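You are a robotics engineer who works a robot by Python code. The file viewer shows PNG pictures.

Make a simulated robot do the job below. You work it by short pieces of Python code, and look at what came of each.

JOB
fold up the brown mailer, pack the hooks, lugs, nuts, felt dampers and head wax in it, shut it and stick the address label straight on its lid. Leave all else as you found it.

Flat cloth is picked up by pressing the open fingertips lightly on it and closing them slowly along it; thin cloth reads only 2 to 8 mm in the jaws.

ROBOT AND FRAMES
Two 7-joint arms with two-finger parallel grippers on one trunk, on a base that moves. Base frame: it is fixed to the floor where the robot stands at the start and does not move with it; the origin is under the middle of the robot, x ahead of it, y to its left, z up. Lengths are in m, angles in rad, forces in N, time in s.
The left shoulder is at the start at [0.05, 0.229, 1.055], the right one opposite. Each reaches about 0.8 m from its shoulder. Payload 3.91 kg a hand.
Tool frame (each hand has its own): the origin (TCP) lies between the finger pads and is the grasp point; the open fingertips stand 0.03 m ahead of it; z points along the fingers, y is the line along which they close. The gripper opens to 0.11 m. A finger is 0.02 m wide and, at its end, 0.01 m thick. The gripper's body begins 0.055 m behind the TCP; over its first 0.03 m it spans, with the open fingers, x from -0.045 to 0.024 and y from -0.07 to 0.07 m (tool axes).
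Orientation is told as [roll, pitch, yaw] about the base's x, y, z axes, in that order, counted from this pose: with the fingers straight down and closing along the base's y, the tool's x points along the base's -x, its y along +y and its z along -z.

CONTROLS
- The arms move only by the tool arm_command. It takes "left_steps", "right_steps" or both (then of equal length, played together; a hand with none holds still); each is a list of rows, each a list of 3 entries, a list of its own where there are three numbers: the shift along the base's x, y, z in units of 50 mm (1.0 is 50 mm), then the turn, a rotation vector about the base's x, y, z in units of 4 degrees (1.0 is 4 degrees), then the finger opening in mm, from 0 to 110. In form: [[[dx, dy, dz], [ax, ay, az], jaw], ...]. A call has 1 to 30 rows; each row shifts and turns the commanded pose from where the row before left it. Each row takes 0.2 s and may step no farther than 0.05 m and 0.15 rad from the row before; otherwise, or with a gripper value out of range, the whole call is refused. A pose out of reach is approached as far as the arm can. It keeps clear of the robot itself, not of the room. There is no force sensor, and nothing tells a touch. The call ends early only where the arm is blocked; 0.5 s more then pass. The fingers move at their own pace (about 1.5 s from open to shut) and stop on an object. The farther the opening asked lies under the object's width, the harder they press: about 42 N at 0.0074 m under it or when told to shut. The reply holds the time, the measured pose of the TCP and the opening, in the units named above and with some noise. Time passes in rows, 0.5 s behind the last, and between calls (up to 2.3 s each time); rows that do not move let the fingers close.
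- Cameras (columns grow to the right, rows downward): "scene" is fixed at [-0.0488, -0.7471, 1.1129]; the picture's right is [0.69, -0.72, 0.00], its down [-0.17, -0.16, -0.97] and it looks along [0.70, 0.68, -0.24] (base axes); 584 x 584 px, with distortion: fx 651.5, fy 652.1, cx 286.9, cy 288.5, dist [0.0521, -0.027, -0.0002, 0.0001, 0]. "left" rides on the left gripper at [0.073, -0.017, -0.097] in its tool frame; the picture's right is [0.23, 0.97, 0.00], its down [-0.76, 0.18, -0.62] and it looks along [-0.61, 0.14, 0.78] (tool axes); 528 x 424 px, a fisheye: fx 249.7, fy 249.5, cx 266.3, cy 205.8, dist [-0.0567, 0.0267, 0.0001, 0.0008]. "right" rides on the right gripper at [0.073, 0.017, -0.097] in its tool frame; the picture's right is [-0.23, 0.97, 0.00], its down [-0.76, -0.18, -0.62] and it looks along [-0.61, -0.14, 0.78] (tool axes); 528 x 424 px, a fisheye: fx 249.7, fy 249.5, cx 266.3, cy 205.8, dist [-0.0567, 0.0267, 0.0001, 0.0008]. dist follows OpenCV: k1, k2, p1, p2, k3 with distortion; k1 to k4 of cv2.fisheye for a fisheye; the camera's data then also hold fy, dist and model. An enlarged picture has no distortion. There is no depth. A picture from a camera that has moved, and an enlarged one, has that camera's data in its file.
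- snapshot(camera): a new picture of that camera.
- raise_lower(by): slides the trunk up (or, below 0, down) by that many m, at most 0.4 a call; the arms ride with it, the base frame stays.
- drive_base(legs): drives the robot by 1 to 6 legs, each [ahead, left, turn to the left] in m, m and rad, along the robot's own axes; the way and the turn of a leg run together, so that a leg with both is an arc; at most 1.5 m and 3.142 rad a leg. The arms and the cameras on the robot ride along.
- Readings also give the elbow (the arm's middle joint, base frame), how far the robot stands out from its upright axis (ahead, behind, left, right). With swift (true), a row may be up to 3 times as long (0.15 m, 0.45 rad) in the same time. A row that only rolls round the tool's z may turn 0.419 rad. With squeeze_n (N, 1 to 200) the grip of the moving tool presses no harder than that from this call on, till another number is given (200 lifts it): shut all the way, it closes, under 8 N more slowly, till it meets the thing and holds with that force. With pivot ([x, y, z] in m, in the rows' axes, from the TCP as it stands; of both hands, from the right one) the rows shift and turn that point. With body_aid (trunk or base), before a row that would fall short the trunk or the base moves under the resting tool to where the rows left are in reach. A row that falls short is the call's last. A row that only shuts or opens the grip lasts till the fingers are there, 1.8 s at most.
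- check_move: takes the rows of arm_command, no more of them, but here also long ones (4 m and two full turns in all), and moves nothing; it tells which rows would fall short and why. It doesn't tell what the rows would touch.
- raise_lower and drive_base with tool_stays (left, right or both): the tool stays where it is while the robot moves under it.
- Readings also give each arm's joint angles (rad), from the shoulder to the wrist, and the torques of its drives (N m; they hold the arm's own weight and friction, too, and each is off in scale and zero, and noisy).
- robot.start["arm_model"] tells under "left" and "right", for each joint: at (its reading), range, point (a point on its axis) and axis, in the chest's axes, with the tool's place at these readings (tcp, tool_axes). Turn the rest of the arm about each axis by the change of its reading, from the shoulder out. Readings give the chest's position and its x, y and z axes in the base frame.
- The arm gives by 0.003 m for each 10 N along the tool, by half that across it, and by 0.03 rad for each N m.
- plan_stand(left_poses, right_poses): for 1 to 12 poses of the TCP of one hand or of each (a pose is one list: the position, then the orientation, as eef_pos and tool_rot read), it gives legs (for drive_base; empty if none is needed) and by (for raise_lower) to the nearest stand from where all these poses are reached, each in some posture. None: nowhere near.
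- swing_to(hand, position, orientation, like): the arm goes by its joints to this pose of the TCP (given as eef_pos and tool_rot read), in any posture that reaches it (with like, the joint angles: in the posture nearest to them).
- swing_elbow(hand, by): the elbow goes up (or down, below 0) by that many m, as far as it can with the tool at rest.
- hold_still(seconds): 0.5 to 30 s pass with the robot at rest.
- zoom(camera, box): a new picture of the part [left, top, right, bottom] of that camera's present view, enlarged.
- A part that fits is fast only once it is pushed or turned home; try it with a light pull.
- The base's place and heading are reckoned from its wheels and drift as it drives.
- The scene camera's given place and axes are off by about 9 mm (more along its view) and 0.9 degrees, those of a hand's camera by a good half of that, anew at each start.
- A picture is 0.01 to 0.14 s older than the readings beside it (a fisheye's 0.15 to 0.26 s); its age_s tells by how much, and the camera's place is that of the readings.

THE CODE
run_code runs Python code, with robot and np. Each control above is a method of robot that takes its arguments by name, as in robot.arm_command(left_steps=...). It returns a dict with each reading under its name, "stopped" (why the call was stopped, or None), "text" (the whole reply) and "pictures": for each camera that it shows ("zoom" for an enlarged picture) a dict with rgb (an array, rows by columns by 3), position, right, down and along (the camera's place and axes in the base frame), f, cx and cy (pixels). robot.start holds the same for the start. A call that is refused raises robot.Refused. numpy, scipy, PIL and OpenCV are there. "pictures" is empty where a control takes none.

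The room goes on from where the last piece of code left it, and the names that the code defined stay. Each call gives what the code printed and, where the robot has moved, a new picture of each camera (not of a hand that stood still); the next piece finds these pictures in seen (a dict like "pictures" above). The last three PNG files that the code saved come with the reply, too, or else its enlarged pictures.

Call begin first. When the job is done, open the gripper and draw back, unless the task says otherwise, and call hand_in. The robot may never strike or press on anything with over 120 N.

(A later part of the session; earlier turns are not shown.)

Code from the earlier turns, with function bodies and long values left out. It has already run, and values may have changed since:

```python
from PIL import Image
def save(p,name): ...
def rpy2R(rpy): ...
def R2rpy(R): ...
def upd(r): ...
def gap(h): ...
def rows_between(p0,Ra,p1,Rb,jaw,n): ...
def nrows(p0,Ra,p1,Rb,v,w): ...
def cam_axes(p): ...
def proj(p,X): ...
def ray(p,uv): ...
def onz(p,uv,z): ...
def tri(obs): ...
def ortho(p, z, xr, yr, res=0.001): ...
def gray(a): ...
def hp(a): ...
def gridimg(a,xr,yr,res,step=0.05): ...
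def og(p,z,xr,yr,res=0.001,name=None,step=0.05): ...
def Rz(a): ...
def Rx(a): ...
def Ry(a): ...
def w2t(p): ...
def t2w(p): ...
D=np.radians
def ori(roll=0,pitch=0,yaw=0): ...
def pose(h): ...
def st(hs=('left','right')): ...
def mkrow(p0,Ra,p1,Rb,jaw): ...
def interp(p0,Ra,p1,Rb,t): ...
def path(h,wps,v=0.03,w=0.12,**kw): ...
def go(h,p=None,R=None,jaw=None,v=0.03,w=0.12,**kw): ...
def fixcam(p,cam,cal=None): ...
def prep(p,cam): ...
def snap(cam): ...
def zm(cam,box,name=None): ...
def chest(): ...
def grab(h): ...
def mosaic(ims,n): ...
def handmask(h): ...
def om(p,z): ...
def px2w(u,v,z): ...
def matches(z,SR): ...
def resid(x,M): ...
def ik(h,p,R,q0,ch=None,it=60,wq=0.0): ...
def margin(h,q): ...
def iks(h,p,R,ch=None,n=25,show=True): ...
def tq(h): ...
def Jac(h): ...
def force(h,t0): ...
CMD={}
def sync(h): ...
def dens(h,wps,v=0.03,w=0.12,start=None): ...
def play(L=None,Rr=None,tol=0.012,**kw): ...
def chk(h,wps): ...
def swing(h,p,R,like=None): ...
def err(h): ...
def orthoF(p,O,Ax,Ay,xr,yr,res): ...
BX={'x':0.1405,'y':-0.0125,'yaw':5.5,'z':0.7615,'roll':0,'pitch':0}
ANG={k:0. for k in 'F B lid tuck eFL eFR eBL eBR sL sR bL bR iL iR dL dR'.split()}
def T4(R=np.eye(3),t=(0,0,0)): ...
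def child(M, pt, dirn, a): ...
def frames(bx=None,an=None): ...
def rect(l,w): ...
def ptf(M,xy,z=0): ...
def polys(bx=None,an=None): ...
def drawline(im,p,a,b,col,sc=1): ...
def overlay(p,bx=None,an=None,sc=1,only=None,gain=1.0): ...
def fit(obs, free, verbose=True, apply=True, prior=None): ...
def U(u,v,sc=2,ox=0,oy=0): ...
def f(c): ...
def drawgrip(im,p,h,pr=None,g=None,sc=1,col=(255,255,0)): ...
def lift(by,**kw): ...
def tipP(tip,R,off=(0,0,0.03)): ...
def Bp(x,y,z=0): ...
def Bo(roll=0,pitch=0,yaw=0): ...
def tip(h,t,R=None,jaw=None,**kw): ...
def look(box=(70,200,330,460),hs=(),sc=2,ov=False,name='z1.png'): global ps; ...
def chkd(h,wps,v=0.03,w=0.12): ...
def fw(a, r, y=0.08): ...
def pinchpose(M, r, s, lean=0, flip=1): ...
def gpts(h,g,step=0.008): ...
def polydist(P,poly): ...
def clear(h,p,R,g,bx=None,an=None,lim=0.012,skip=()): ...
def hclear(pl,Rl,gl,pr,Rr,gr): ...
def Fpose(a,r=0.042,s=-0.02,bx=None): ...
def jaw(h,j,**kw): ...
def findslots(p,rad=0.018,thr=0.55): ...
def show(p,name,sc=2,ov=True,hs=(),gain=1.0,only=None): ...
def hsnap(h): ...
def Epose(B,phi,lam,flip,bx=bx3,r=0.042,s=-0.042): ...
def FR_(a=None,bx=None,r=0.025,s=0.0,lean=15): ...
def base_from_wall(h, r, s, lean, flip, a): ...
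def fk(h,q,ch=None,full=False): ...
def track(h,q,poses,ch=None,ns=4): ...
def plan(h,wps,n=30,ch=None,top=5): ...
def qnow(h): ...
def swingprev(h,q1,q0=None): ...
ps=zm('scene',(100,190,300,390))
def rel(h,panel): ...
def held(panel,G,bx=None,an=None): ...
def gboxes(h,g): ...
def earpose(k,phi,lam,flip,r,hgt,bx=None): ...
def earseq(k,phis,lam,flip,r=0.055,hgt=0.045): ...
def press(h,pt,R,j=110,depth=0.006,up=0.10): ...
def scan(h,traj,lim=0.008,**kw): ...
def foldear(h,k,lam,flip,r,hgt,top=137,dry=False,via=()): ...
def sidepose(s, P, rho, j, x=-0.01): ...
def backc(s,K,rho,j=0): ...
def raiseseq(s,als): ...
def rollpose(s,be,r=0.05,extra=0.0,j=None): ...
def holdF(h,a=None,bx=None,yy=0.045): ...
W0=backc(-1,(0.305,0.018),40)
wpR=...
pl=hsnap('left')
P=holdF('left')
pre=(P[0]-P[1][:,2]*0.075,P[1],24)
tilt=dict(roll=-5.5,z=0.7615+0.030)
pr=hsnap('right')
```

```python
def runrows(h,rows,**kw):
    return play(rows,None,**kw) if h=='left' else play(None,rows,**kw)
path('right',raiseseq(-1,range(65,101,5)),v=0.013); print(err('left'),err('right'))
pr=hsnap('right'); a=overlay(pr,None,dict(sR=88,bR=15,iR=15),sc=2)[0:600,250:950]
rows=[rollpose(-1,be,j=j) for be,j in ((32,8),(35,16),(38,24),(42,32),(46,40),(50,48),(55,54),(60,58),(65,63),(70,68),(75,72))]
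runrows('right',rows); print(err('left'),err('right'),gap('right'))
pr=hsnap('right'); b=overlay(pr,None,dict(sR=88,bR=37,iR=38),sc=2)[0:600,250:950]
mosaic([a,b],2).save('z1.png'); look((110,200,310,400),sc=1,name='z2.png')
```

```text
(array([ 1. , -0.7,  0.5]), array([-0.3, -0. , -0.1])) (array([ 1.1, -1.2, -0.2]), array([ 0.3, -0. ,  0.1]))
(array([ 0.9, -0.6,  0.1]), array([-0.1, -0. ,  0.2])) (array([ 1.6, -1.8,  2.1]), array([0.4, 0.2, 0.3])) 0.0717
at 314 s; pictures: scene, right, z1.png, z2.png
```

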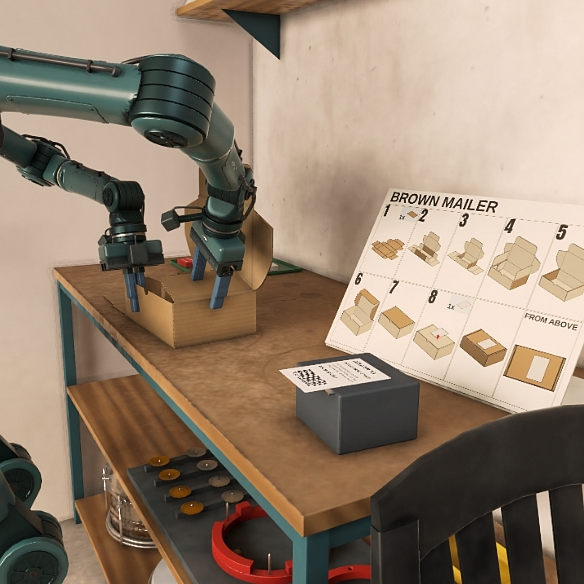

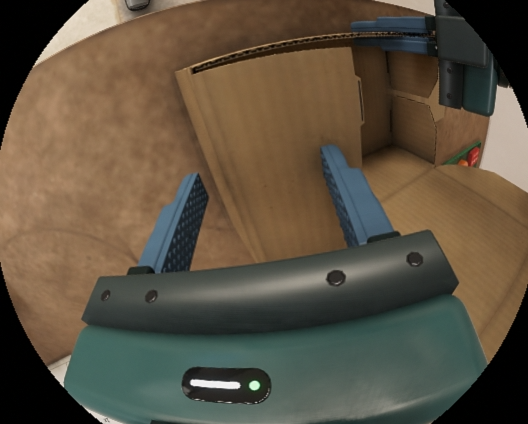

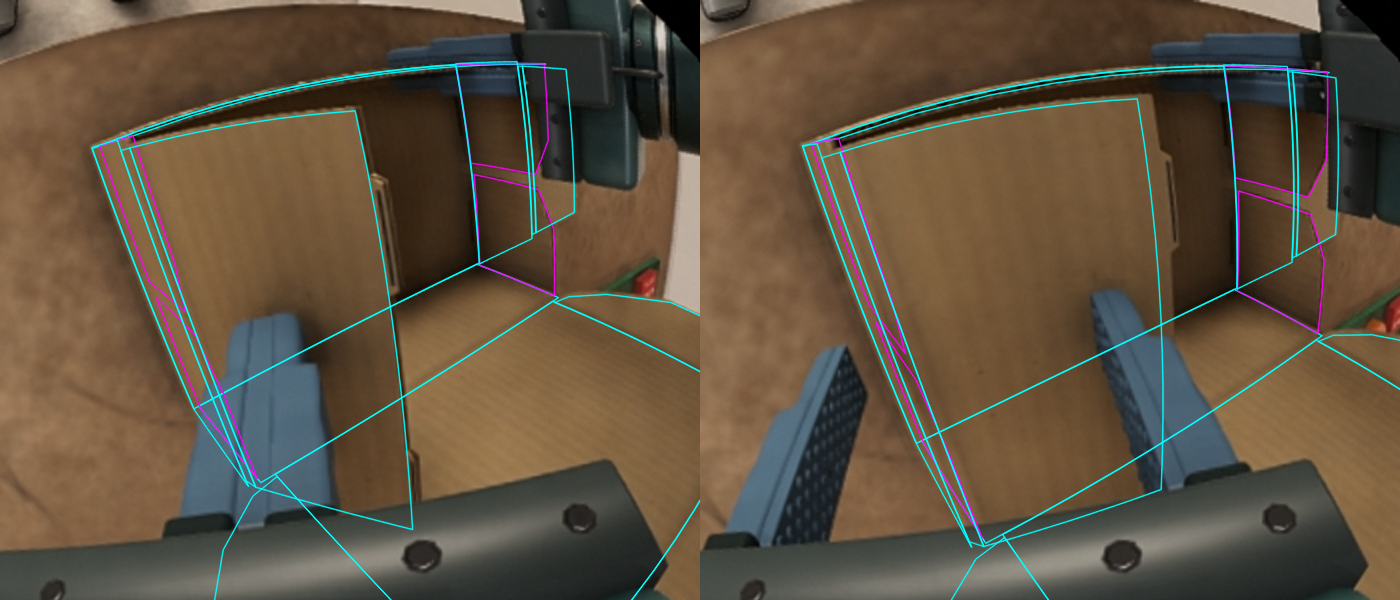

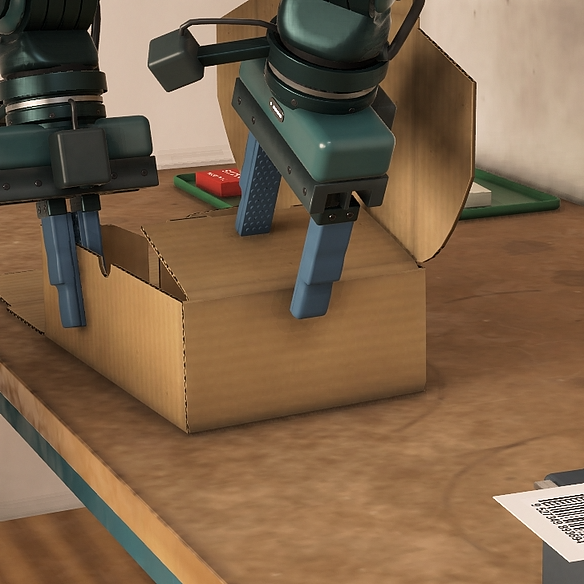

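```python
def rollrows(s,bes,j0,**kw):
    rows=[];j=j0
    for be in bes:
        jt=rollpose(s,be,**kw)[2]
        if abs(jt-j)>=3.3: j=jt
        rows.append(rollpose(s,be,j=j,**kw))
    return rows
rows=rollrows(-1,range(80,151,5),72); print([round(r_[2]) for r_ in rows])
runrows('right',rows[:8]); print(err('left'),err('right'),gap('right'))
pr=hsnap('right'); a=overlay(pr,None,dict(sR=90,bR=57,iR=58),sc=2)[0:600,250:950]
runrows('right',rows[8:]); print(err('left'),err('right'),gap('right'))
pr=hsnap('right'); b=overlay(pr,None,dict(sR=90,bR=75,iR=75),sc=2)[0:600,250:950]
mosaic([a,b],2).save('z1.png'); look((110,200,310,400),sc=1,name='z2.png')
```

```text
[72, 72, 67, 67, 67, 62, 62, 58, 58, 53, 53, 47, 47, 40, 37]
(array([ 1.2, -0.9,  0.1]), array([-0.1,  0.3, -0.3])) (array([1.9, 0.4, 2. ]), array([0.5, 0.1, 0.4])) 0.0582
(array([ 1. , -0.6,  0.1]), array([-0.2,  0.2, -0.3])) (array([0.6, 0.3, 2.5]), array([0.1, 0.1, 0. ])) 0.0365
at 319 s; pictures: scene, right, z1.png, z2.png
```

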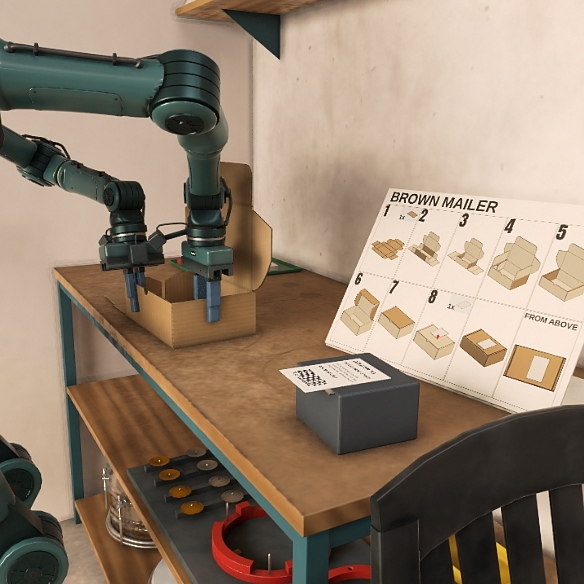

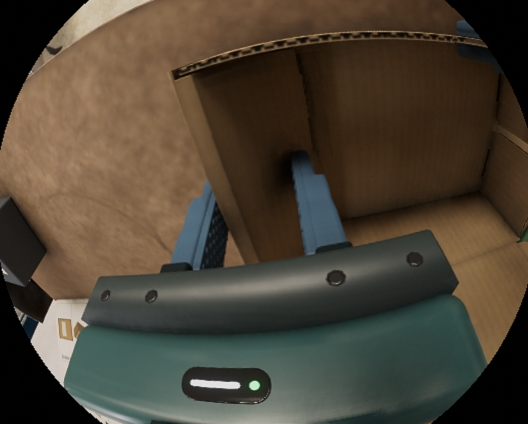

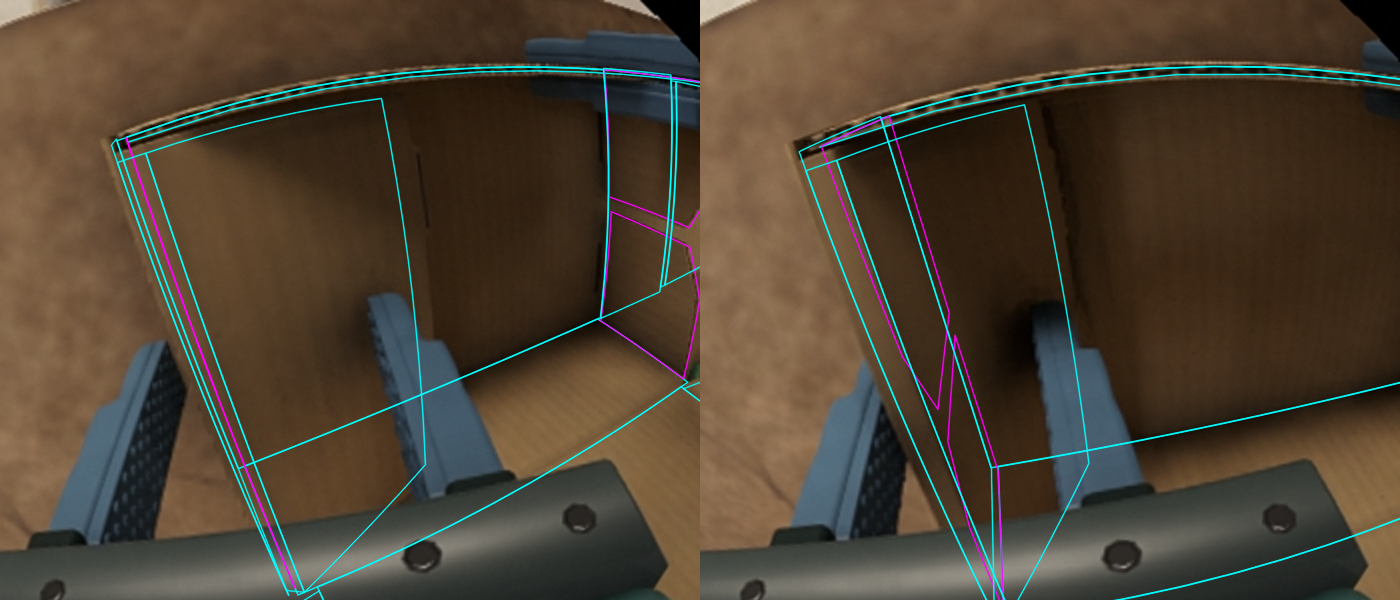

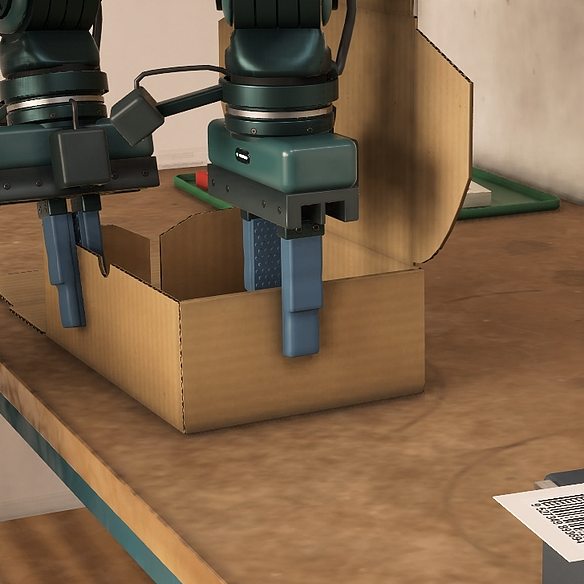

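```python
rows=[rollpose(-1,be) for be in (155,160,165,170,175,180)]; print([round(r_[2],1) for r_ in rows])
for r_ in rows:
    runrows('right',[r_],squeeze_n=25); print(round(r_[2],1),gap('right'),err('right')[0],err('left')[0])
pr=hsnap('right'); show(pr,'z1.png',ov=False,gain=1.8); look((110,200,310,400),sc=1,name='z2.png')
```

```text
[np.float64(32.7), np.float64(28.6), np.float64(24.3), np.float64(20.0), np.float64(15.5), np.float64(11.0)]
32.7 0.0326 [ 1.3 -0.   1.6] [ 1.  -1.   0.1]
28.6 0.0289 [0.7 0.8 2. ] [ 1.  -0.9  0.1]
24.3 0.0245 [0.8 1.  2.1] [ 1.  -0.9  0.1]
20.0 0.0223 [-0.3  0.7  2.8] [ 0.9 -1.1  0.1]
15.5 0.0211 [1.6 1.3 5. ] [ 0.9 -1.1  0.1]
11.0 0.021 [1.5 3.2 5.6] [ 1.  -1.2  0.1]
at 324 s; pictures: scene, right, z1.png, z2.png
```

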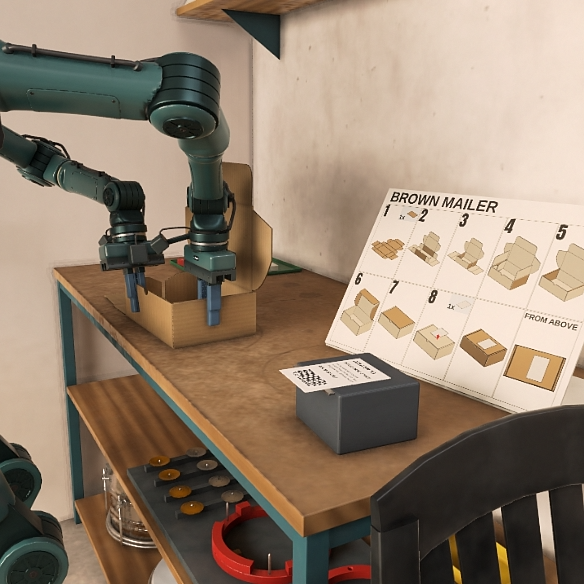

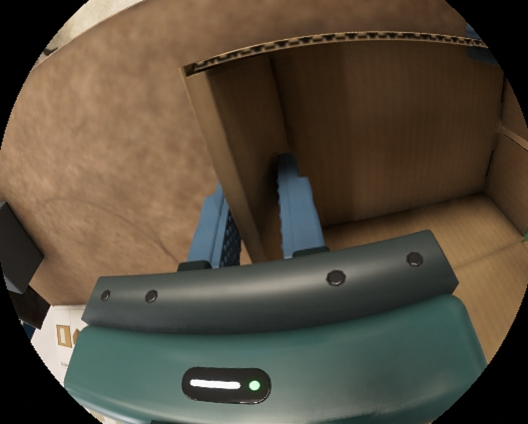

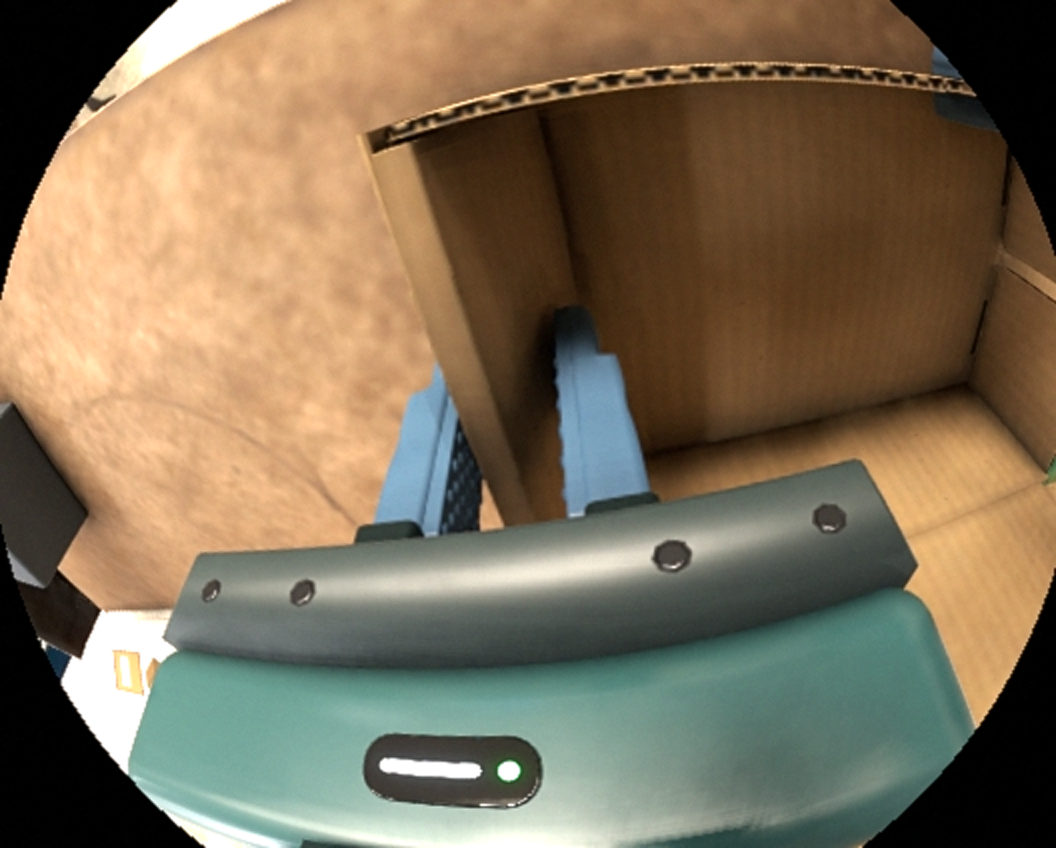

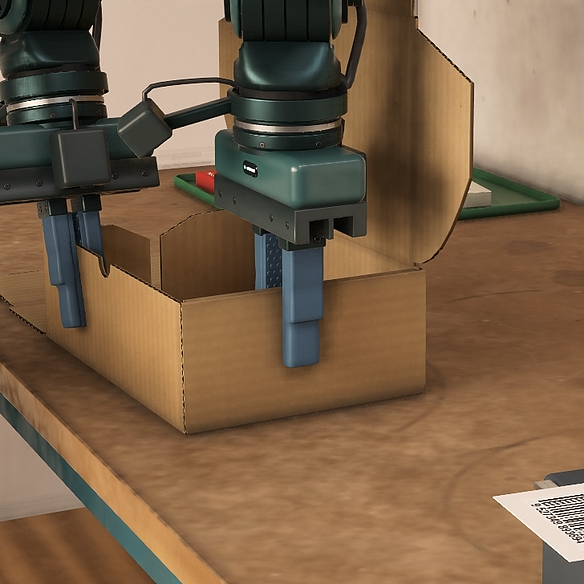

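```python
for dz in (0.003,0.003,0.002,0.002):
    go('right',CMD['right'][0]+[0,0,dz],None,0,squeeze_n=25); print(gap('right'),err('right')[0],err('left')[0])
pr=hsnap('right'); show(pr,'z1.png',ov=False,gain=1.8); pl=zm('left',(200,60,528,388)); show(pl,'z2.png',sc=1,ov=False,gain=1.8)
```

```text
0.0209 [0.6 3.3 1.5] [ 0.3 -2.5  0. ]
0.0192 [1.5 1.3 2.4] [ 1.  -2.4  0.4]
0.0191 [0.7 1.3 0.7] [ 0.7 -2.2  0.6]
0.0186 [ 1.5  2.5 -0.4] [ 0.2 -2.1  0.9]
at 327 s; pictures: scene, right, z1.png, z2.png
```

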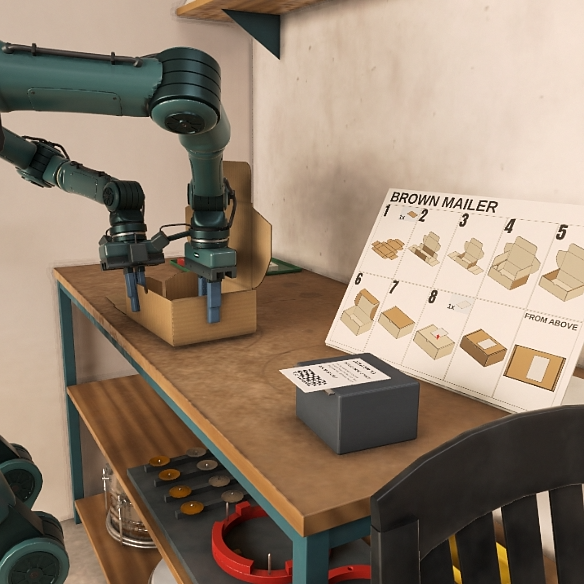

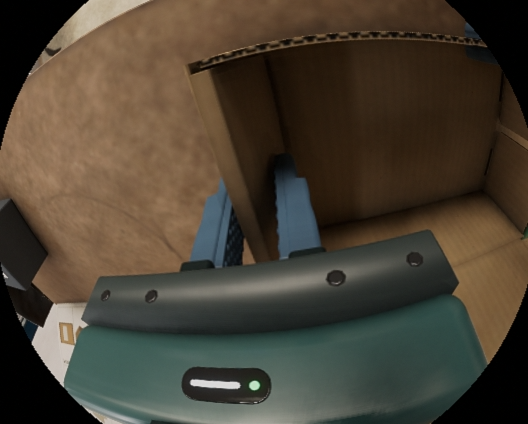

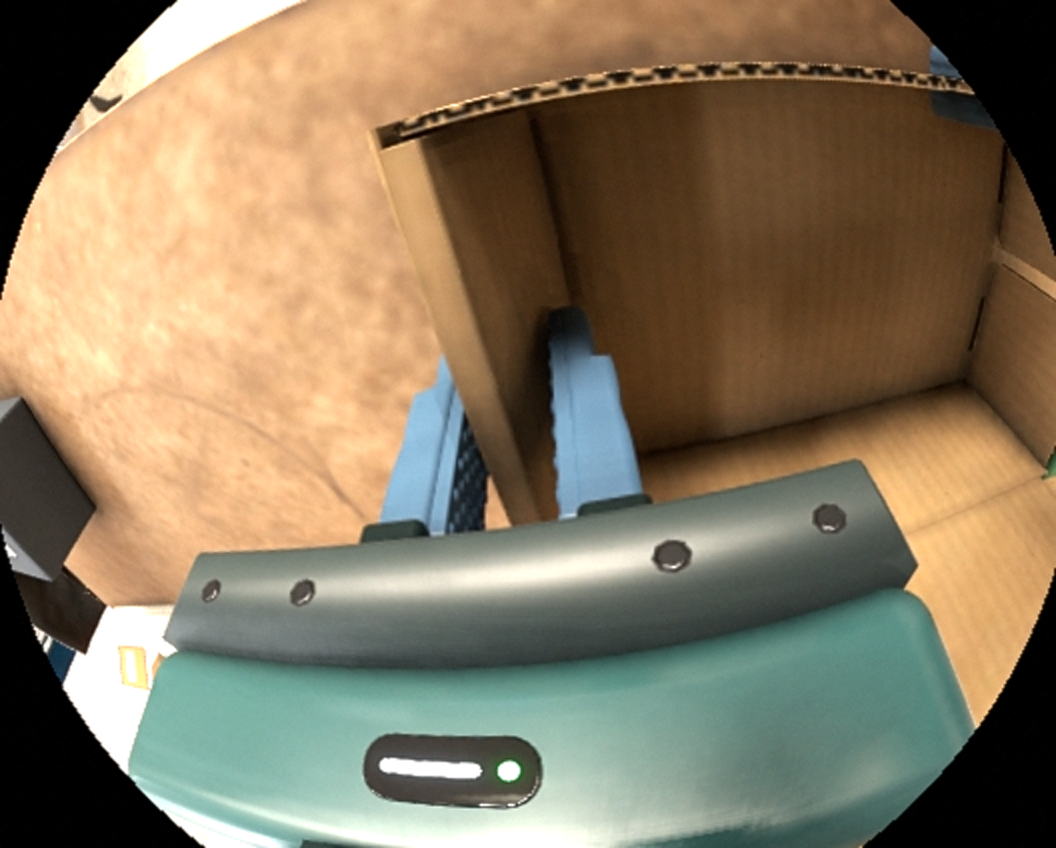

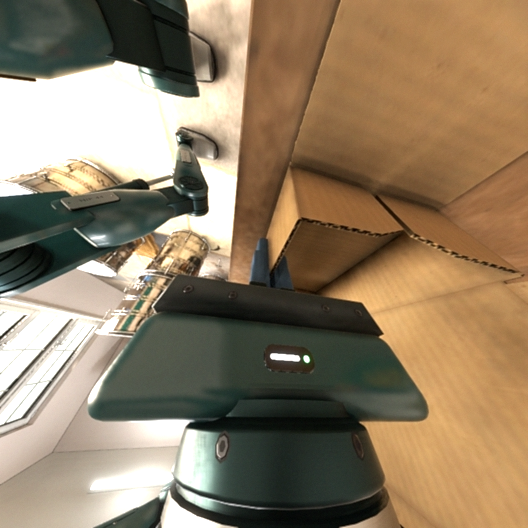

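```python
go('right',CMD['right'][0]-[0,0,0.002],None,0)
jaw('left',24); p0,R_=CMD['left']; go('left',p0-R_[:,2]*0.075,R_,v=0.02)
Rv=Bo(0,-25,-75); Pv=tipP(Bp(-0.02,0.04,0.10),Rv)
print(hclear(Pv,Rv,110,*CMD['right'],18),clear('left',Pv,Rv,110))
go('left',Pv,Rv,110); pl=hsnap('left'); ANG.update(sR=90,bR=85,iR=85)
def zat(cam,X,half=50,name=None,p=None):
    p=snap(cam) if p is None else p; u,v=proj(p,X)[0]; H,W=p['rgb'].shape[:2]
    u=np.clip(u,half,W-half); v=np.clip(v,half,H-half); return zm(cam,(u-half,v-half,u+half,v+half),name)
pz=zat('left',Bp(0,-0.11,0.02),80); show(pz,'z1.png',ov=False,gain=2.0); print(gap('right'))
```

```text
(78, 'back', 'hous') {}
0.0175
at 332 s; pictures: scene, left, z1.png
```

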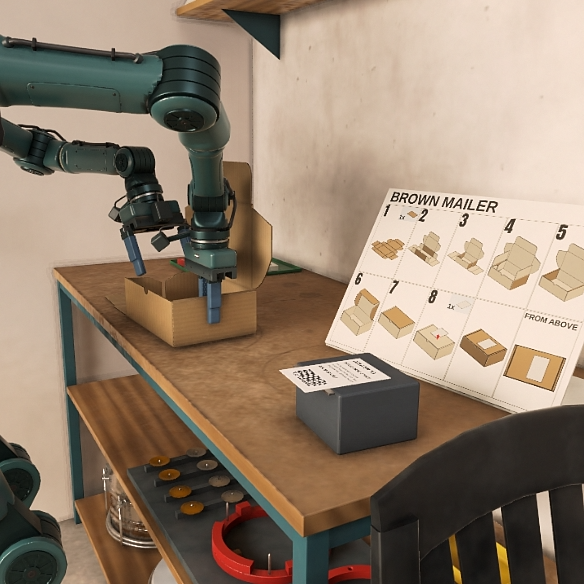

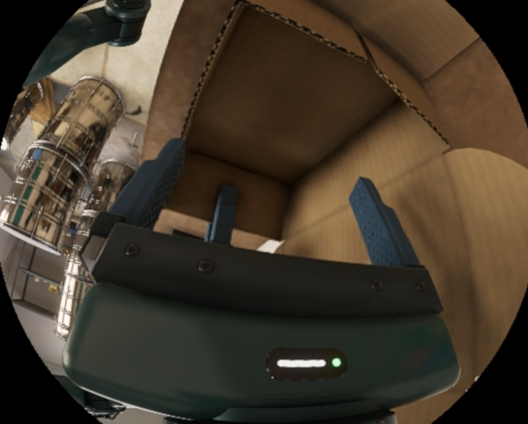

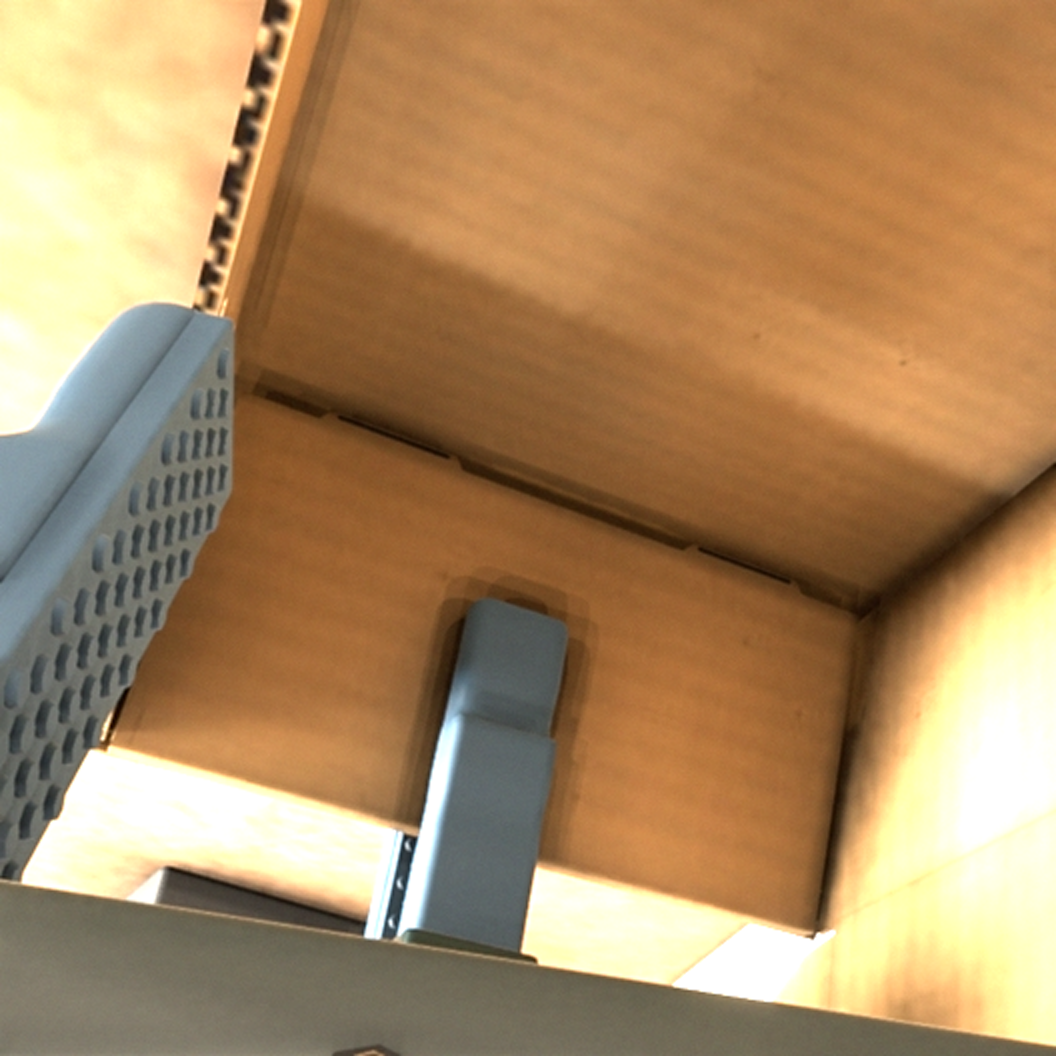

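```python
print(err('right'))
pc,Rc=CMD['right']; yb=Rz(D(BX['yaw']))[:,1]
go('right',pc+yb*0.004,Rc,26); go('right',pc+yb*0.007,Rc,36); print(gap('right'))
pz=zat('left',Bp(0,-0.11,0.02),80); a=np.clip(pz['rgb']*2.0,0,255).astype(np.uint8)
tz=(pc+Rc[:,2]*0.03)[2]-0.7615; print('tip height',tz)
go('right',pc+yb*0.007+[0,0,0.010-tz],Rc,36,v=0.008); print(err('right'))
pz=zat('left',Bp(0,-0.11,0.02),80); b=np.clip(pz['rgb']*2.0,0,255).astype(np.uint8)
mosaic([a,b],2).save('z1.png')
```

```text
(array([1.2, 0.1, 0.9]), array([ 0.8,  0.3, -0. ]))
0.0364
tip height 0.03600000000000003
(array([ 0.9, -1.4,  1.4]), array([-0. ,  0.3, -0.1]))
at 335 s; pictures: scene, right, z1.png
```

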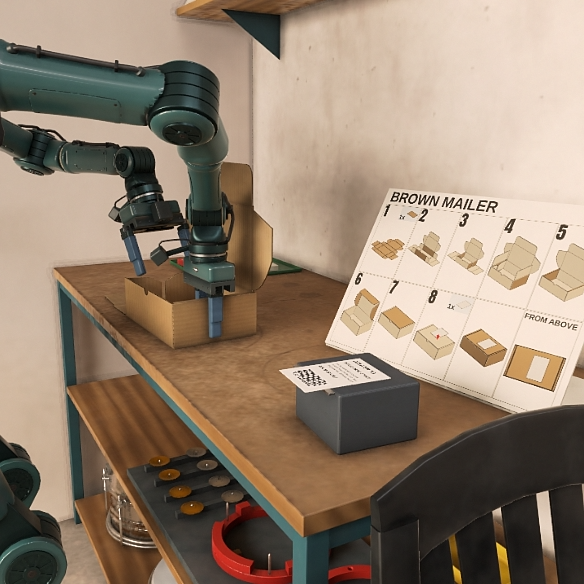

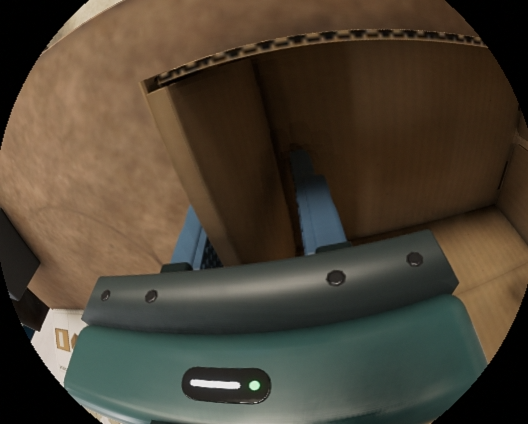

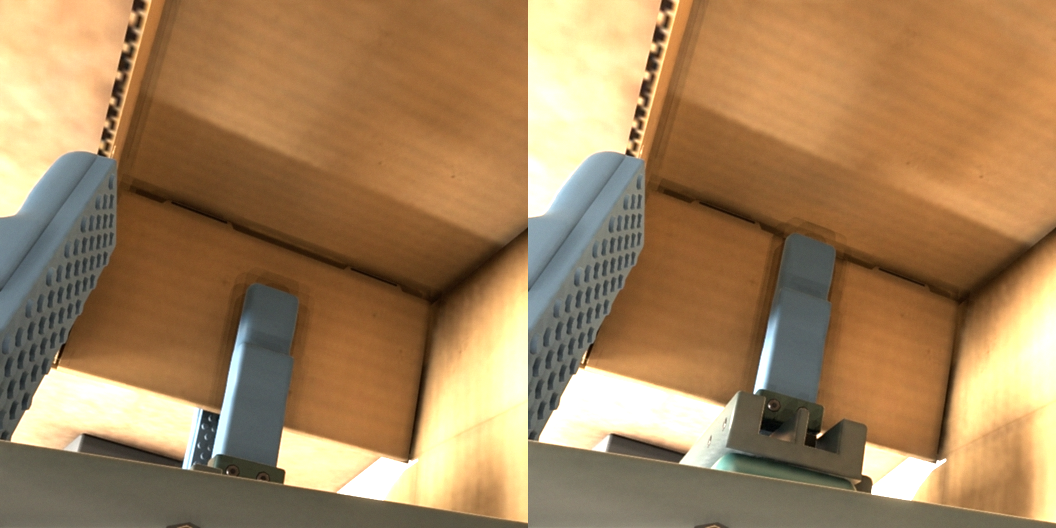

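```python
pc,Rc=CMD['right']
go('right',pc-yb*0.006,Rc,24,squeeze_n=25); print(gap('right'))
go('right',pc-yb*0.008,Rc,0,squeeze_n=25); upd(robot.hold_still(seconds=1)); print(gap('right'),err('right'))
if gap('right')>0.0115:
    go('right',None,Rc,0,squeeze_n=38); upd(robot.hold_still(seconds=1.5)); print(gap('right'),err('right'))
pz=zat('left',Bp(0,-0.11,0.02),80); show(pz,'z1.png',ov=False,gain=2.0)
```

```text
0.0246
0.0092 (array([ 0.7, -0.3,  2.3]), array([0.4, 0.3, 0. ]))
at 338 s; pictures: scene, right, z1.png
```

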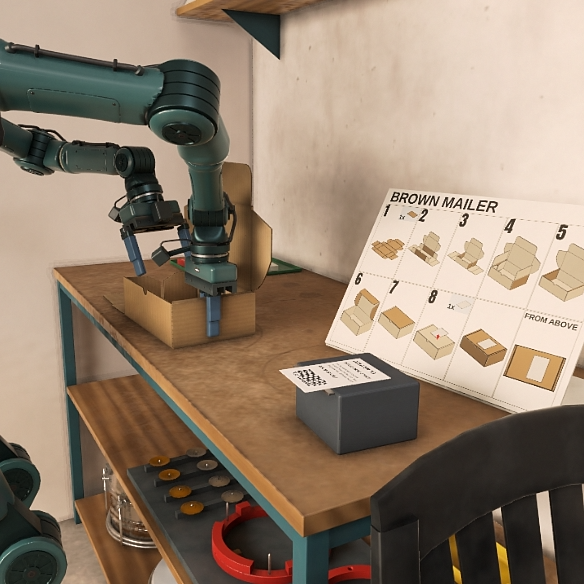

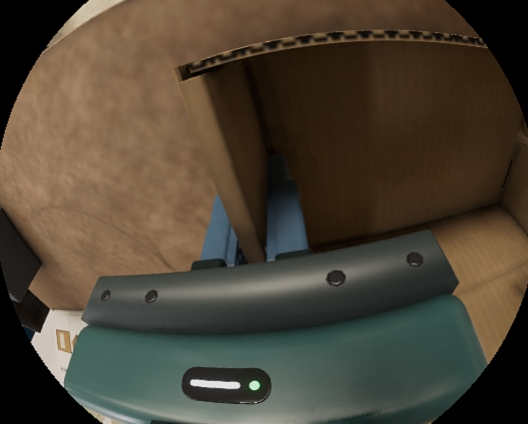

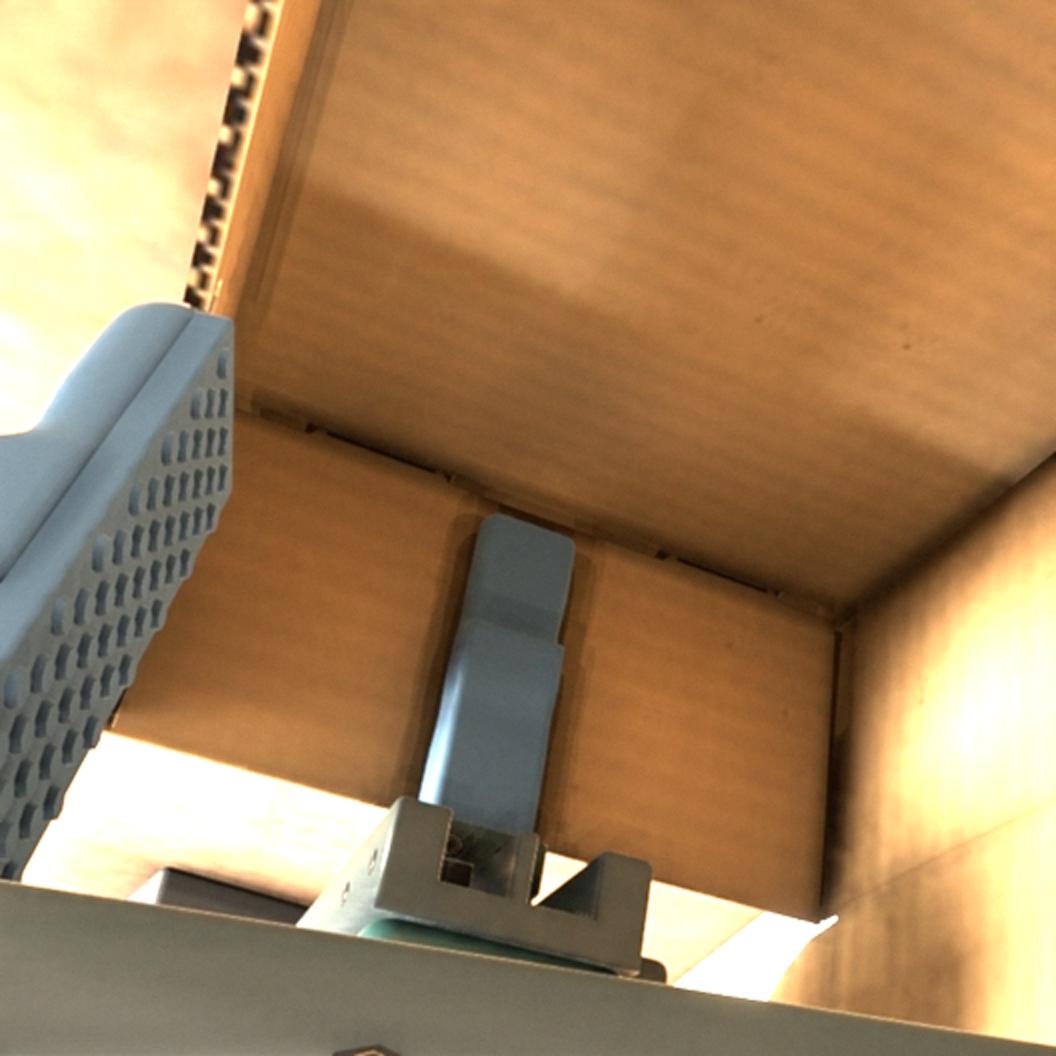

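```python
pc,Rc=CMD['right']
go('right',pc,Rc,26,squeeze_n=200); upd(robot.hold_still(seconds=1))
go('right',pc+[0,0,0.085],Rc,26,v=0.015)
pr=hsnap('right')
pz=zat('left',Bp(0,-0.11,0.01),42); show(pz,'z1.png',ov=False,gain=2.0)
show(pr,'z2.png',gain=1.4,ov=False)
```

```text
at 342 s; pictures: scene, right, z1.png, z2.png
```

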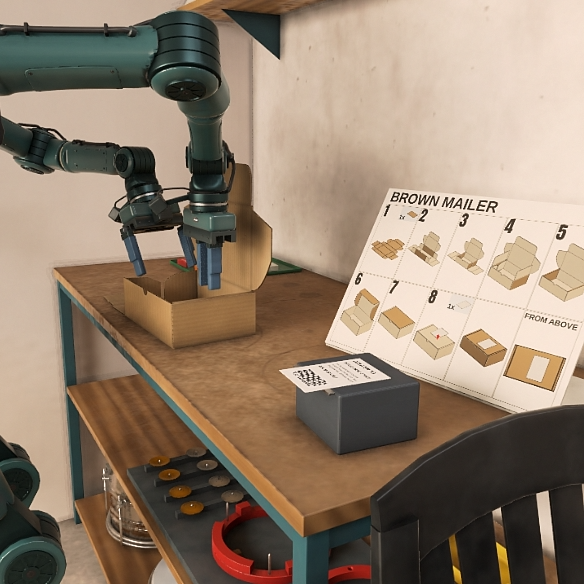

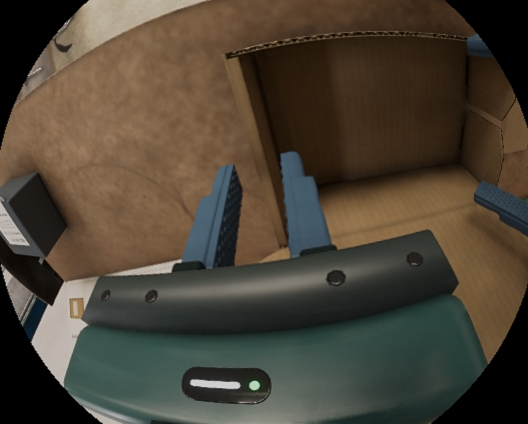

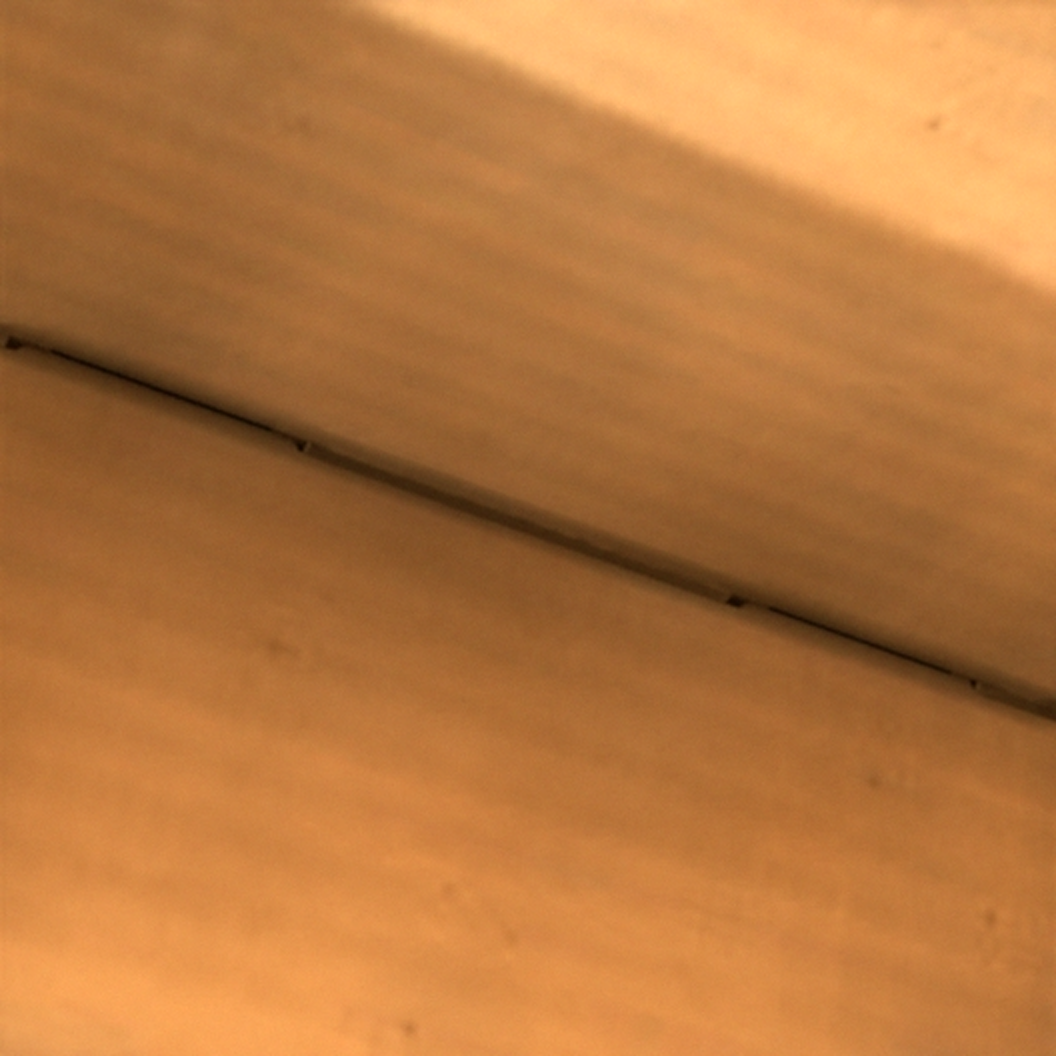

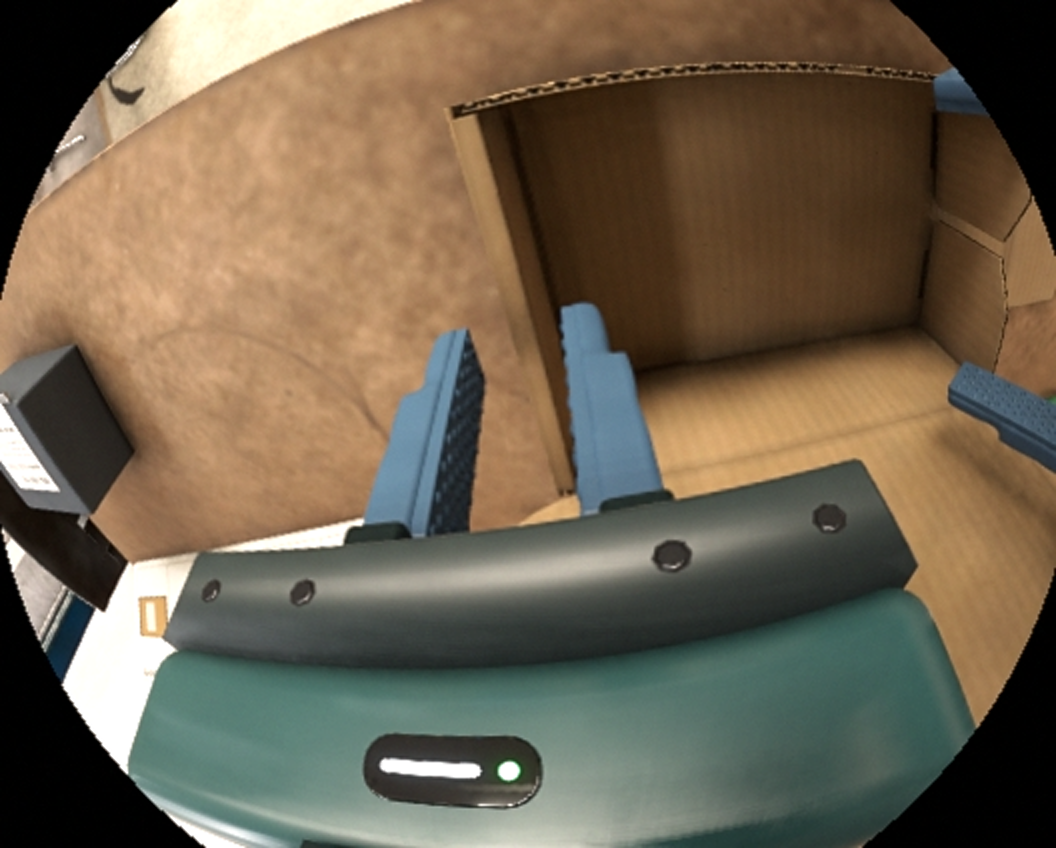

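```python
ANG.update(sR=90,bR=90,iR=90,B=90,lid=0)
wpL=[(CMD['left'][0]+[-0.02,0.10,0.03],CMD['left'][1]),([0.07,0.25,0.95],Bo(0,0,-10),110)]
print(scan('left',dens('left',wpL),lim=0.015)); path('left',wpL)
pl=hsnap('left'); pr=snap('right'); ps=zm('scene',(90,220,290,420))
mosaic([overlay(pl,sc=2,gain=1.3)[0:560,0:800],overlay(pr,sc=2,gain=1.3)[0:560,256:1056]],2).save('z1.png'); show(ps,'z2.png')
```

```text
{}
at 346 s; pictures: scene, left, z1.png, z2.png
```

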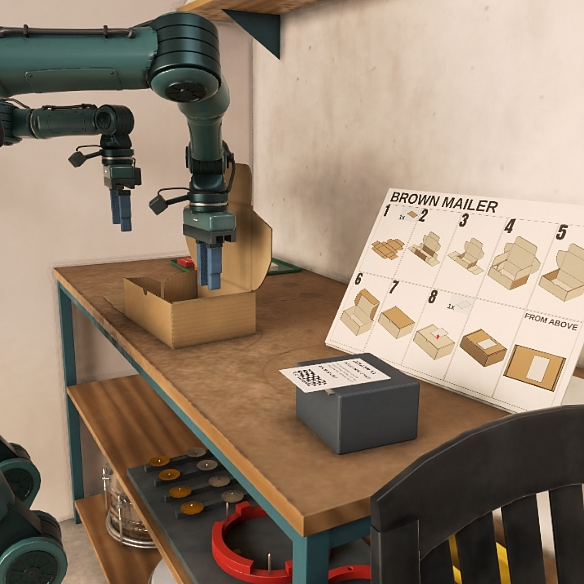

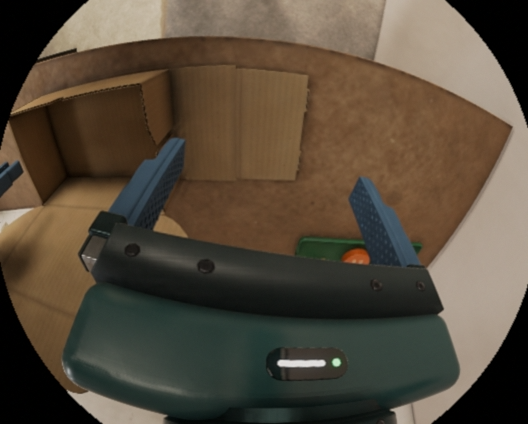

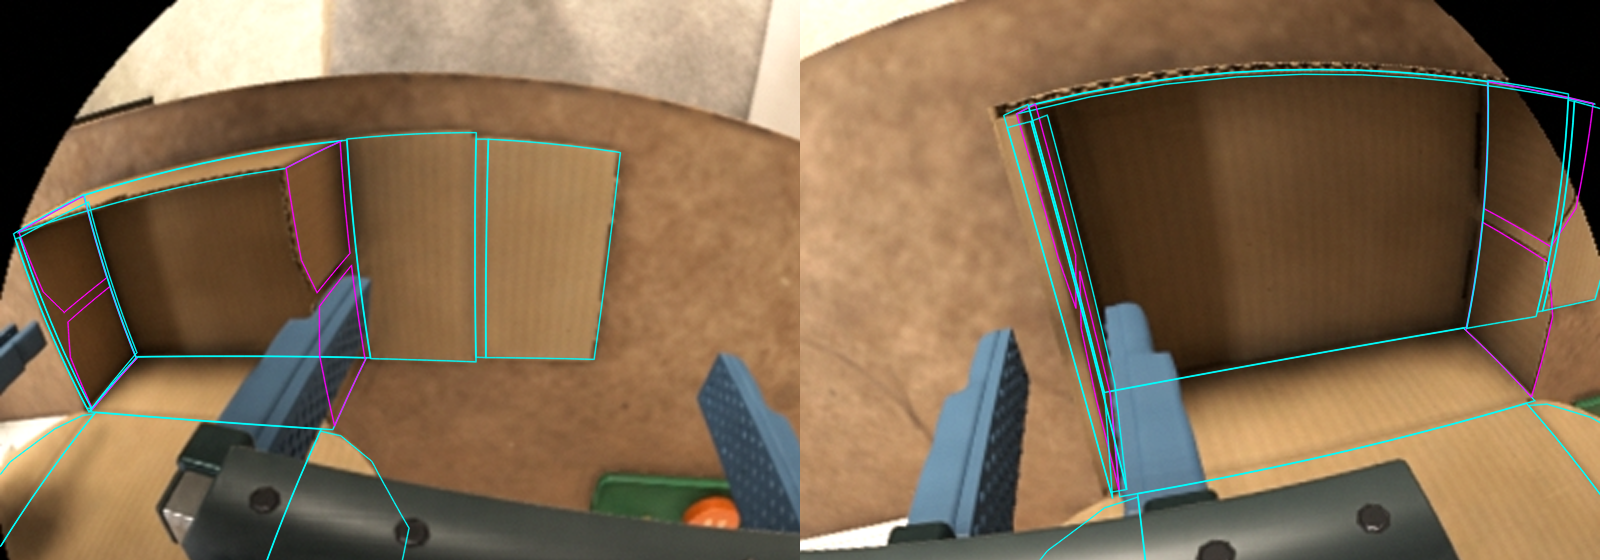

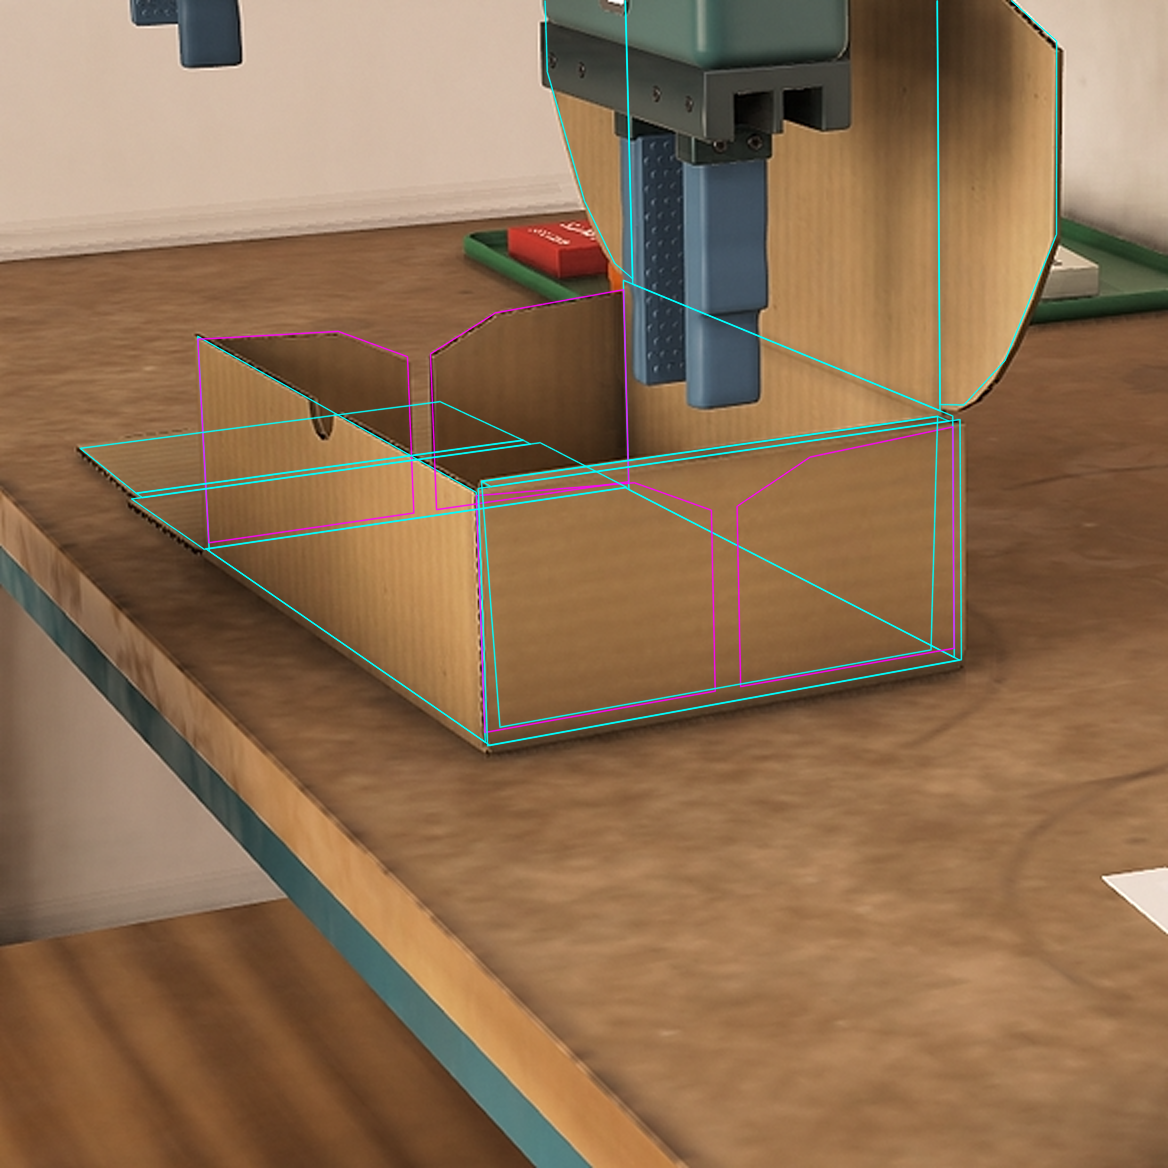

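```python
BX['y']-=0.0015; BX['x']-=0.0005
W0=backc(1,(0.305,0.018),40)
wpL=[(W0[0]+[-0.01,-0.02,0.10],W0[1],0),W0]
print(scan('left',dens('left',wpL),lim=0.012),chkd('left',wpL+[backc(1,(0.264,0.018),40)]+raiseseq(1,range(10,101,15))+[rollpose(1,be) for be in range(30,181,30)]))
path('left',wpL)
P=holdF('right'); pre=(P[0]-P[1][:,2]*0.08,P[1],24); wpR=[(CMD['right'][0]+[-0.05,0,0.02],CMD['right'][1]),pre]
c=scan('right',dens('right',wpR+[P]),lim=0.012); print(c)
assert all(v[0]>4 for v in c.values())
path('right',wpR); path('right',[P],v=0.015); jaw('right',0); print(gap('right'),err('right'))
tilt=dict(roll=7.5,z=0.7615+0.019)
go('right',*holdF('right',89,tilt),v=0.008,w=0.03)
pl=hsnap('left'); Image.fromarray(overlay(pl,tilt,None,sc=2)).save('z1.png')
```

```text
{'table': (7, 'tip+', 9)} every row is in reach
{'F': (10, 'tip-', 16)}
0.0025 (array([-0.4, -0.4,  1.7]), array([-0.1,  0.1,  0.1]))
at 356 s; pictures: scene, right, left, z1.png
```

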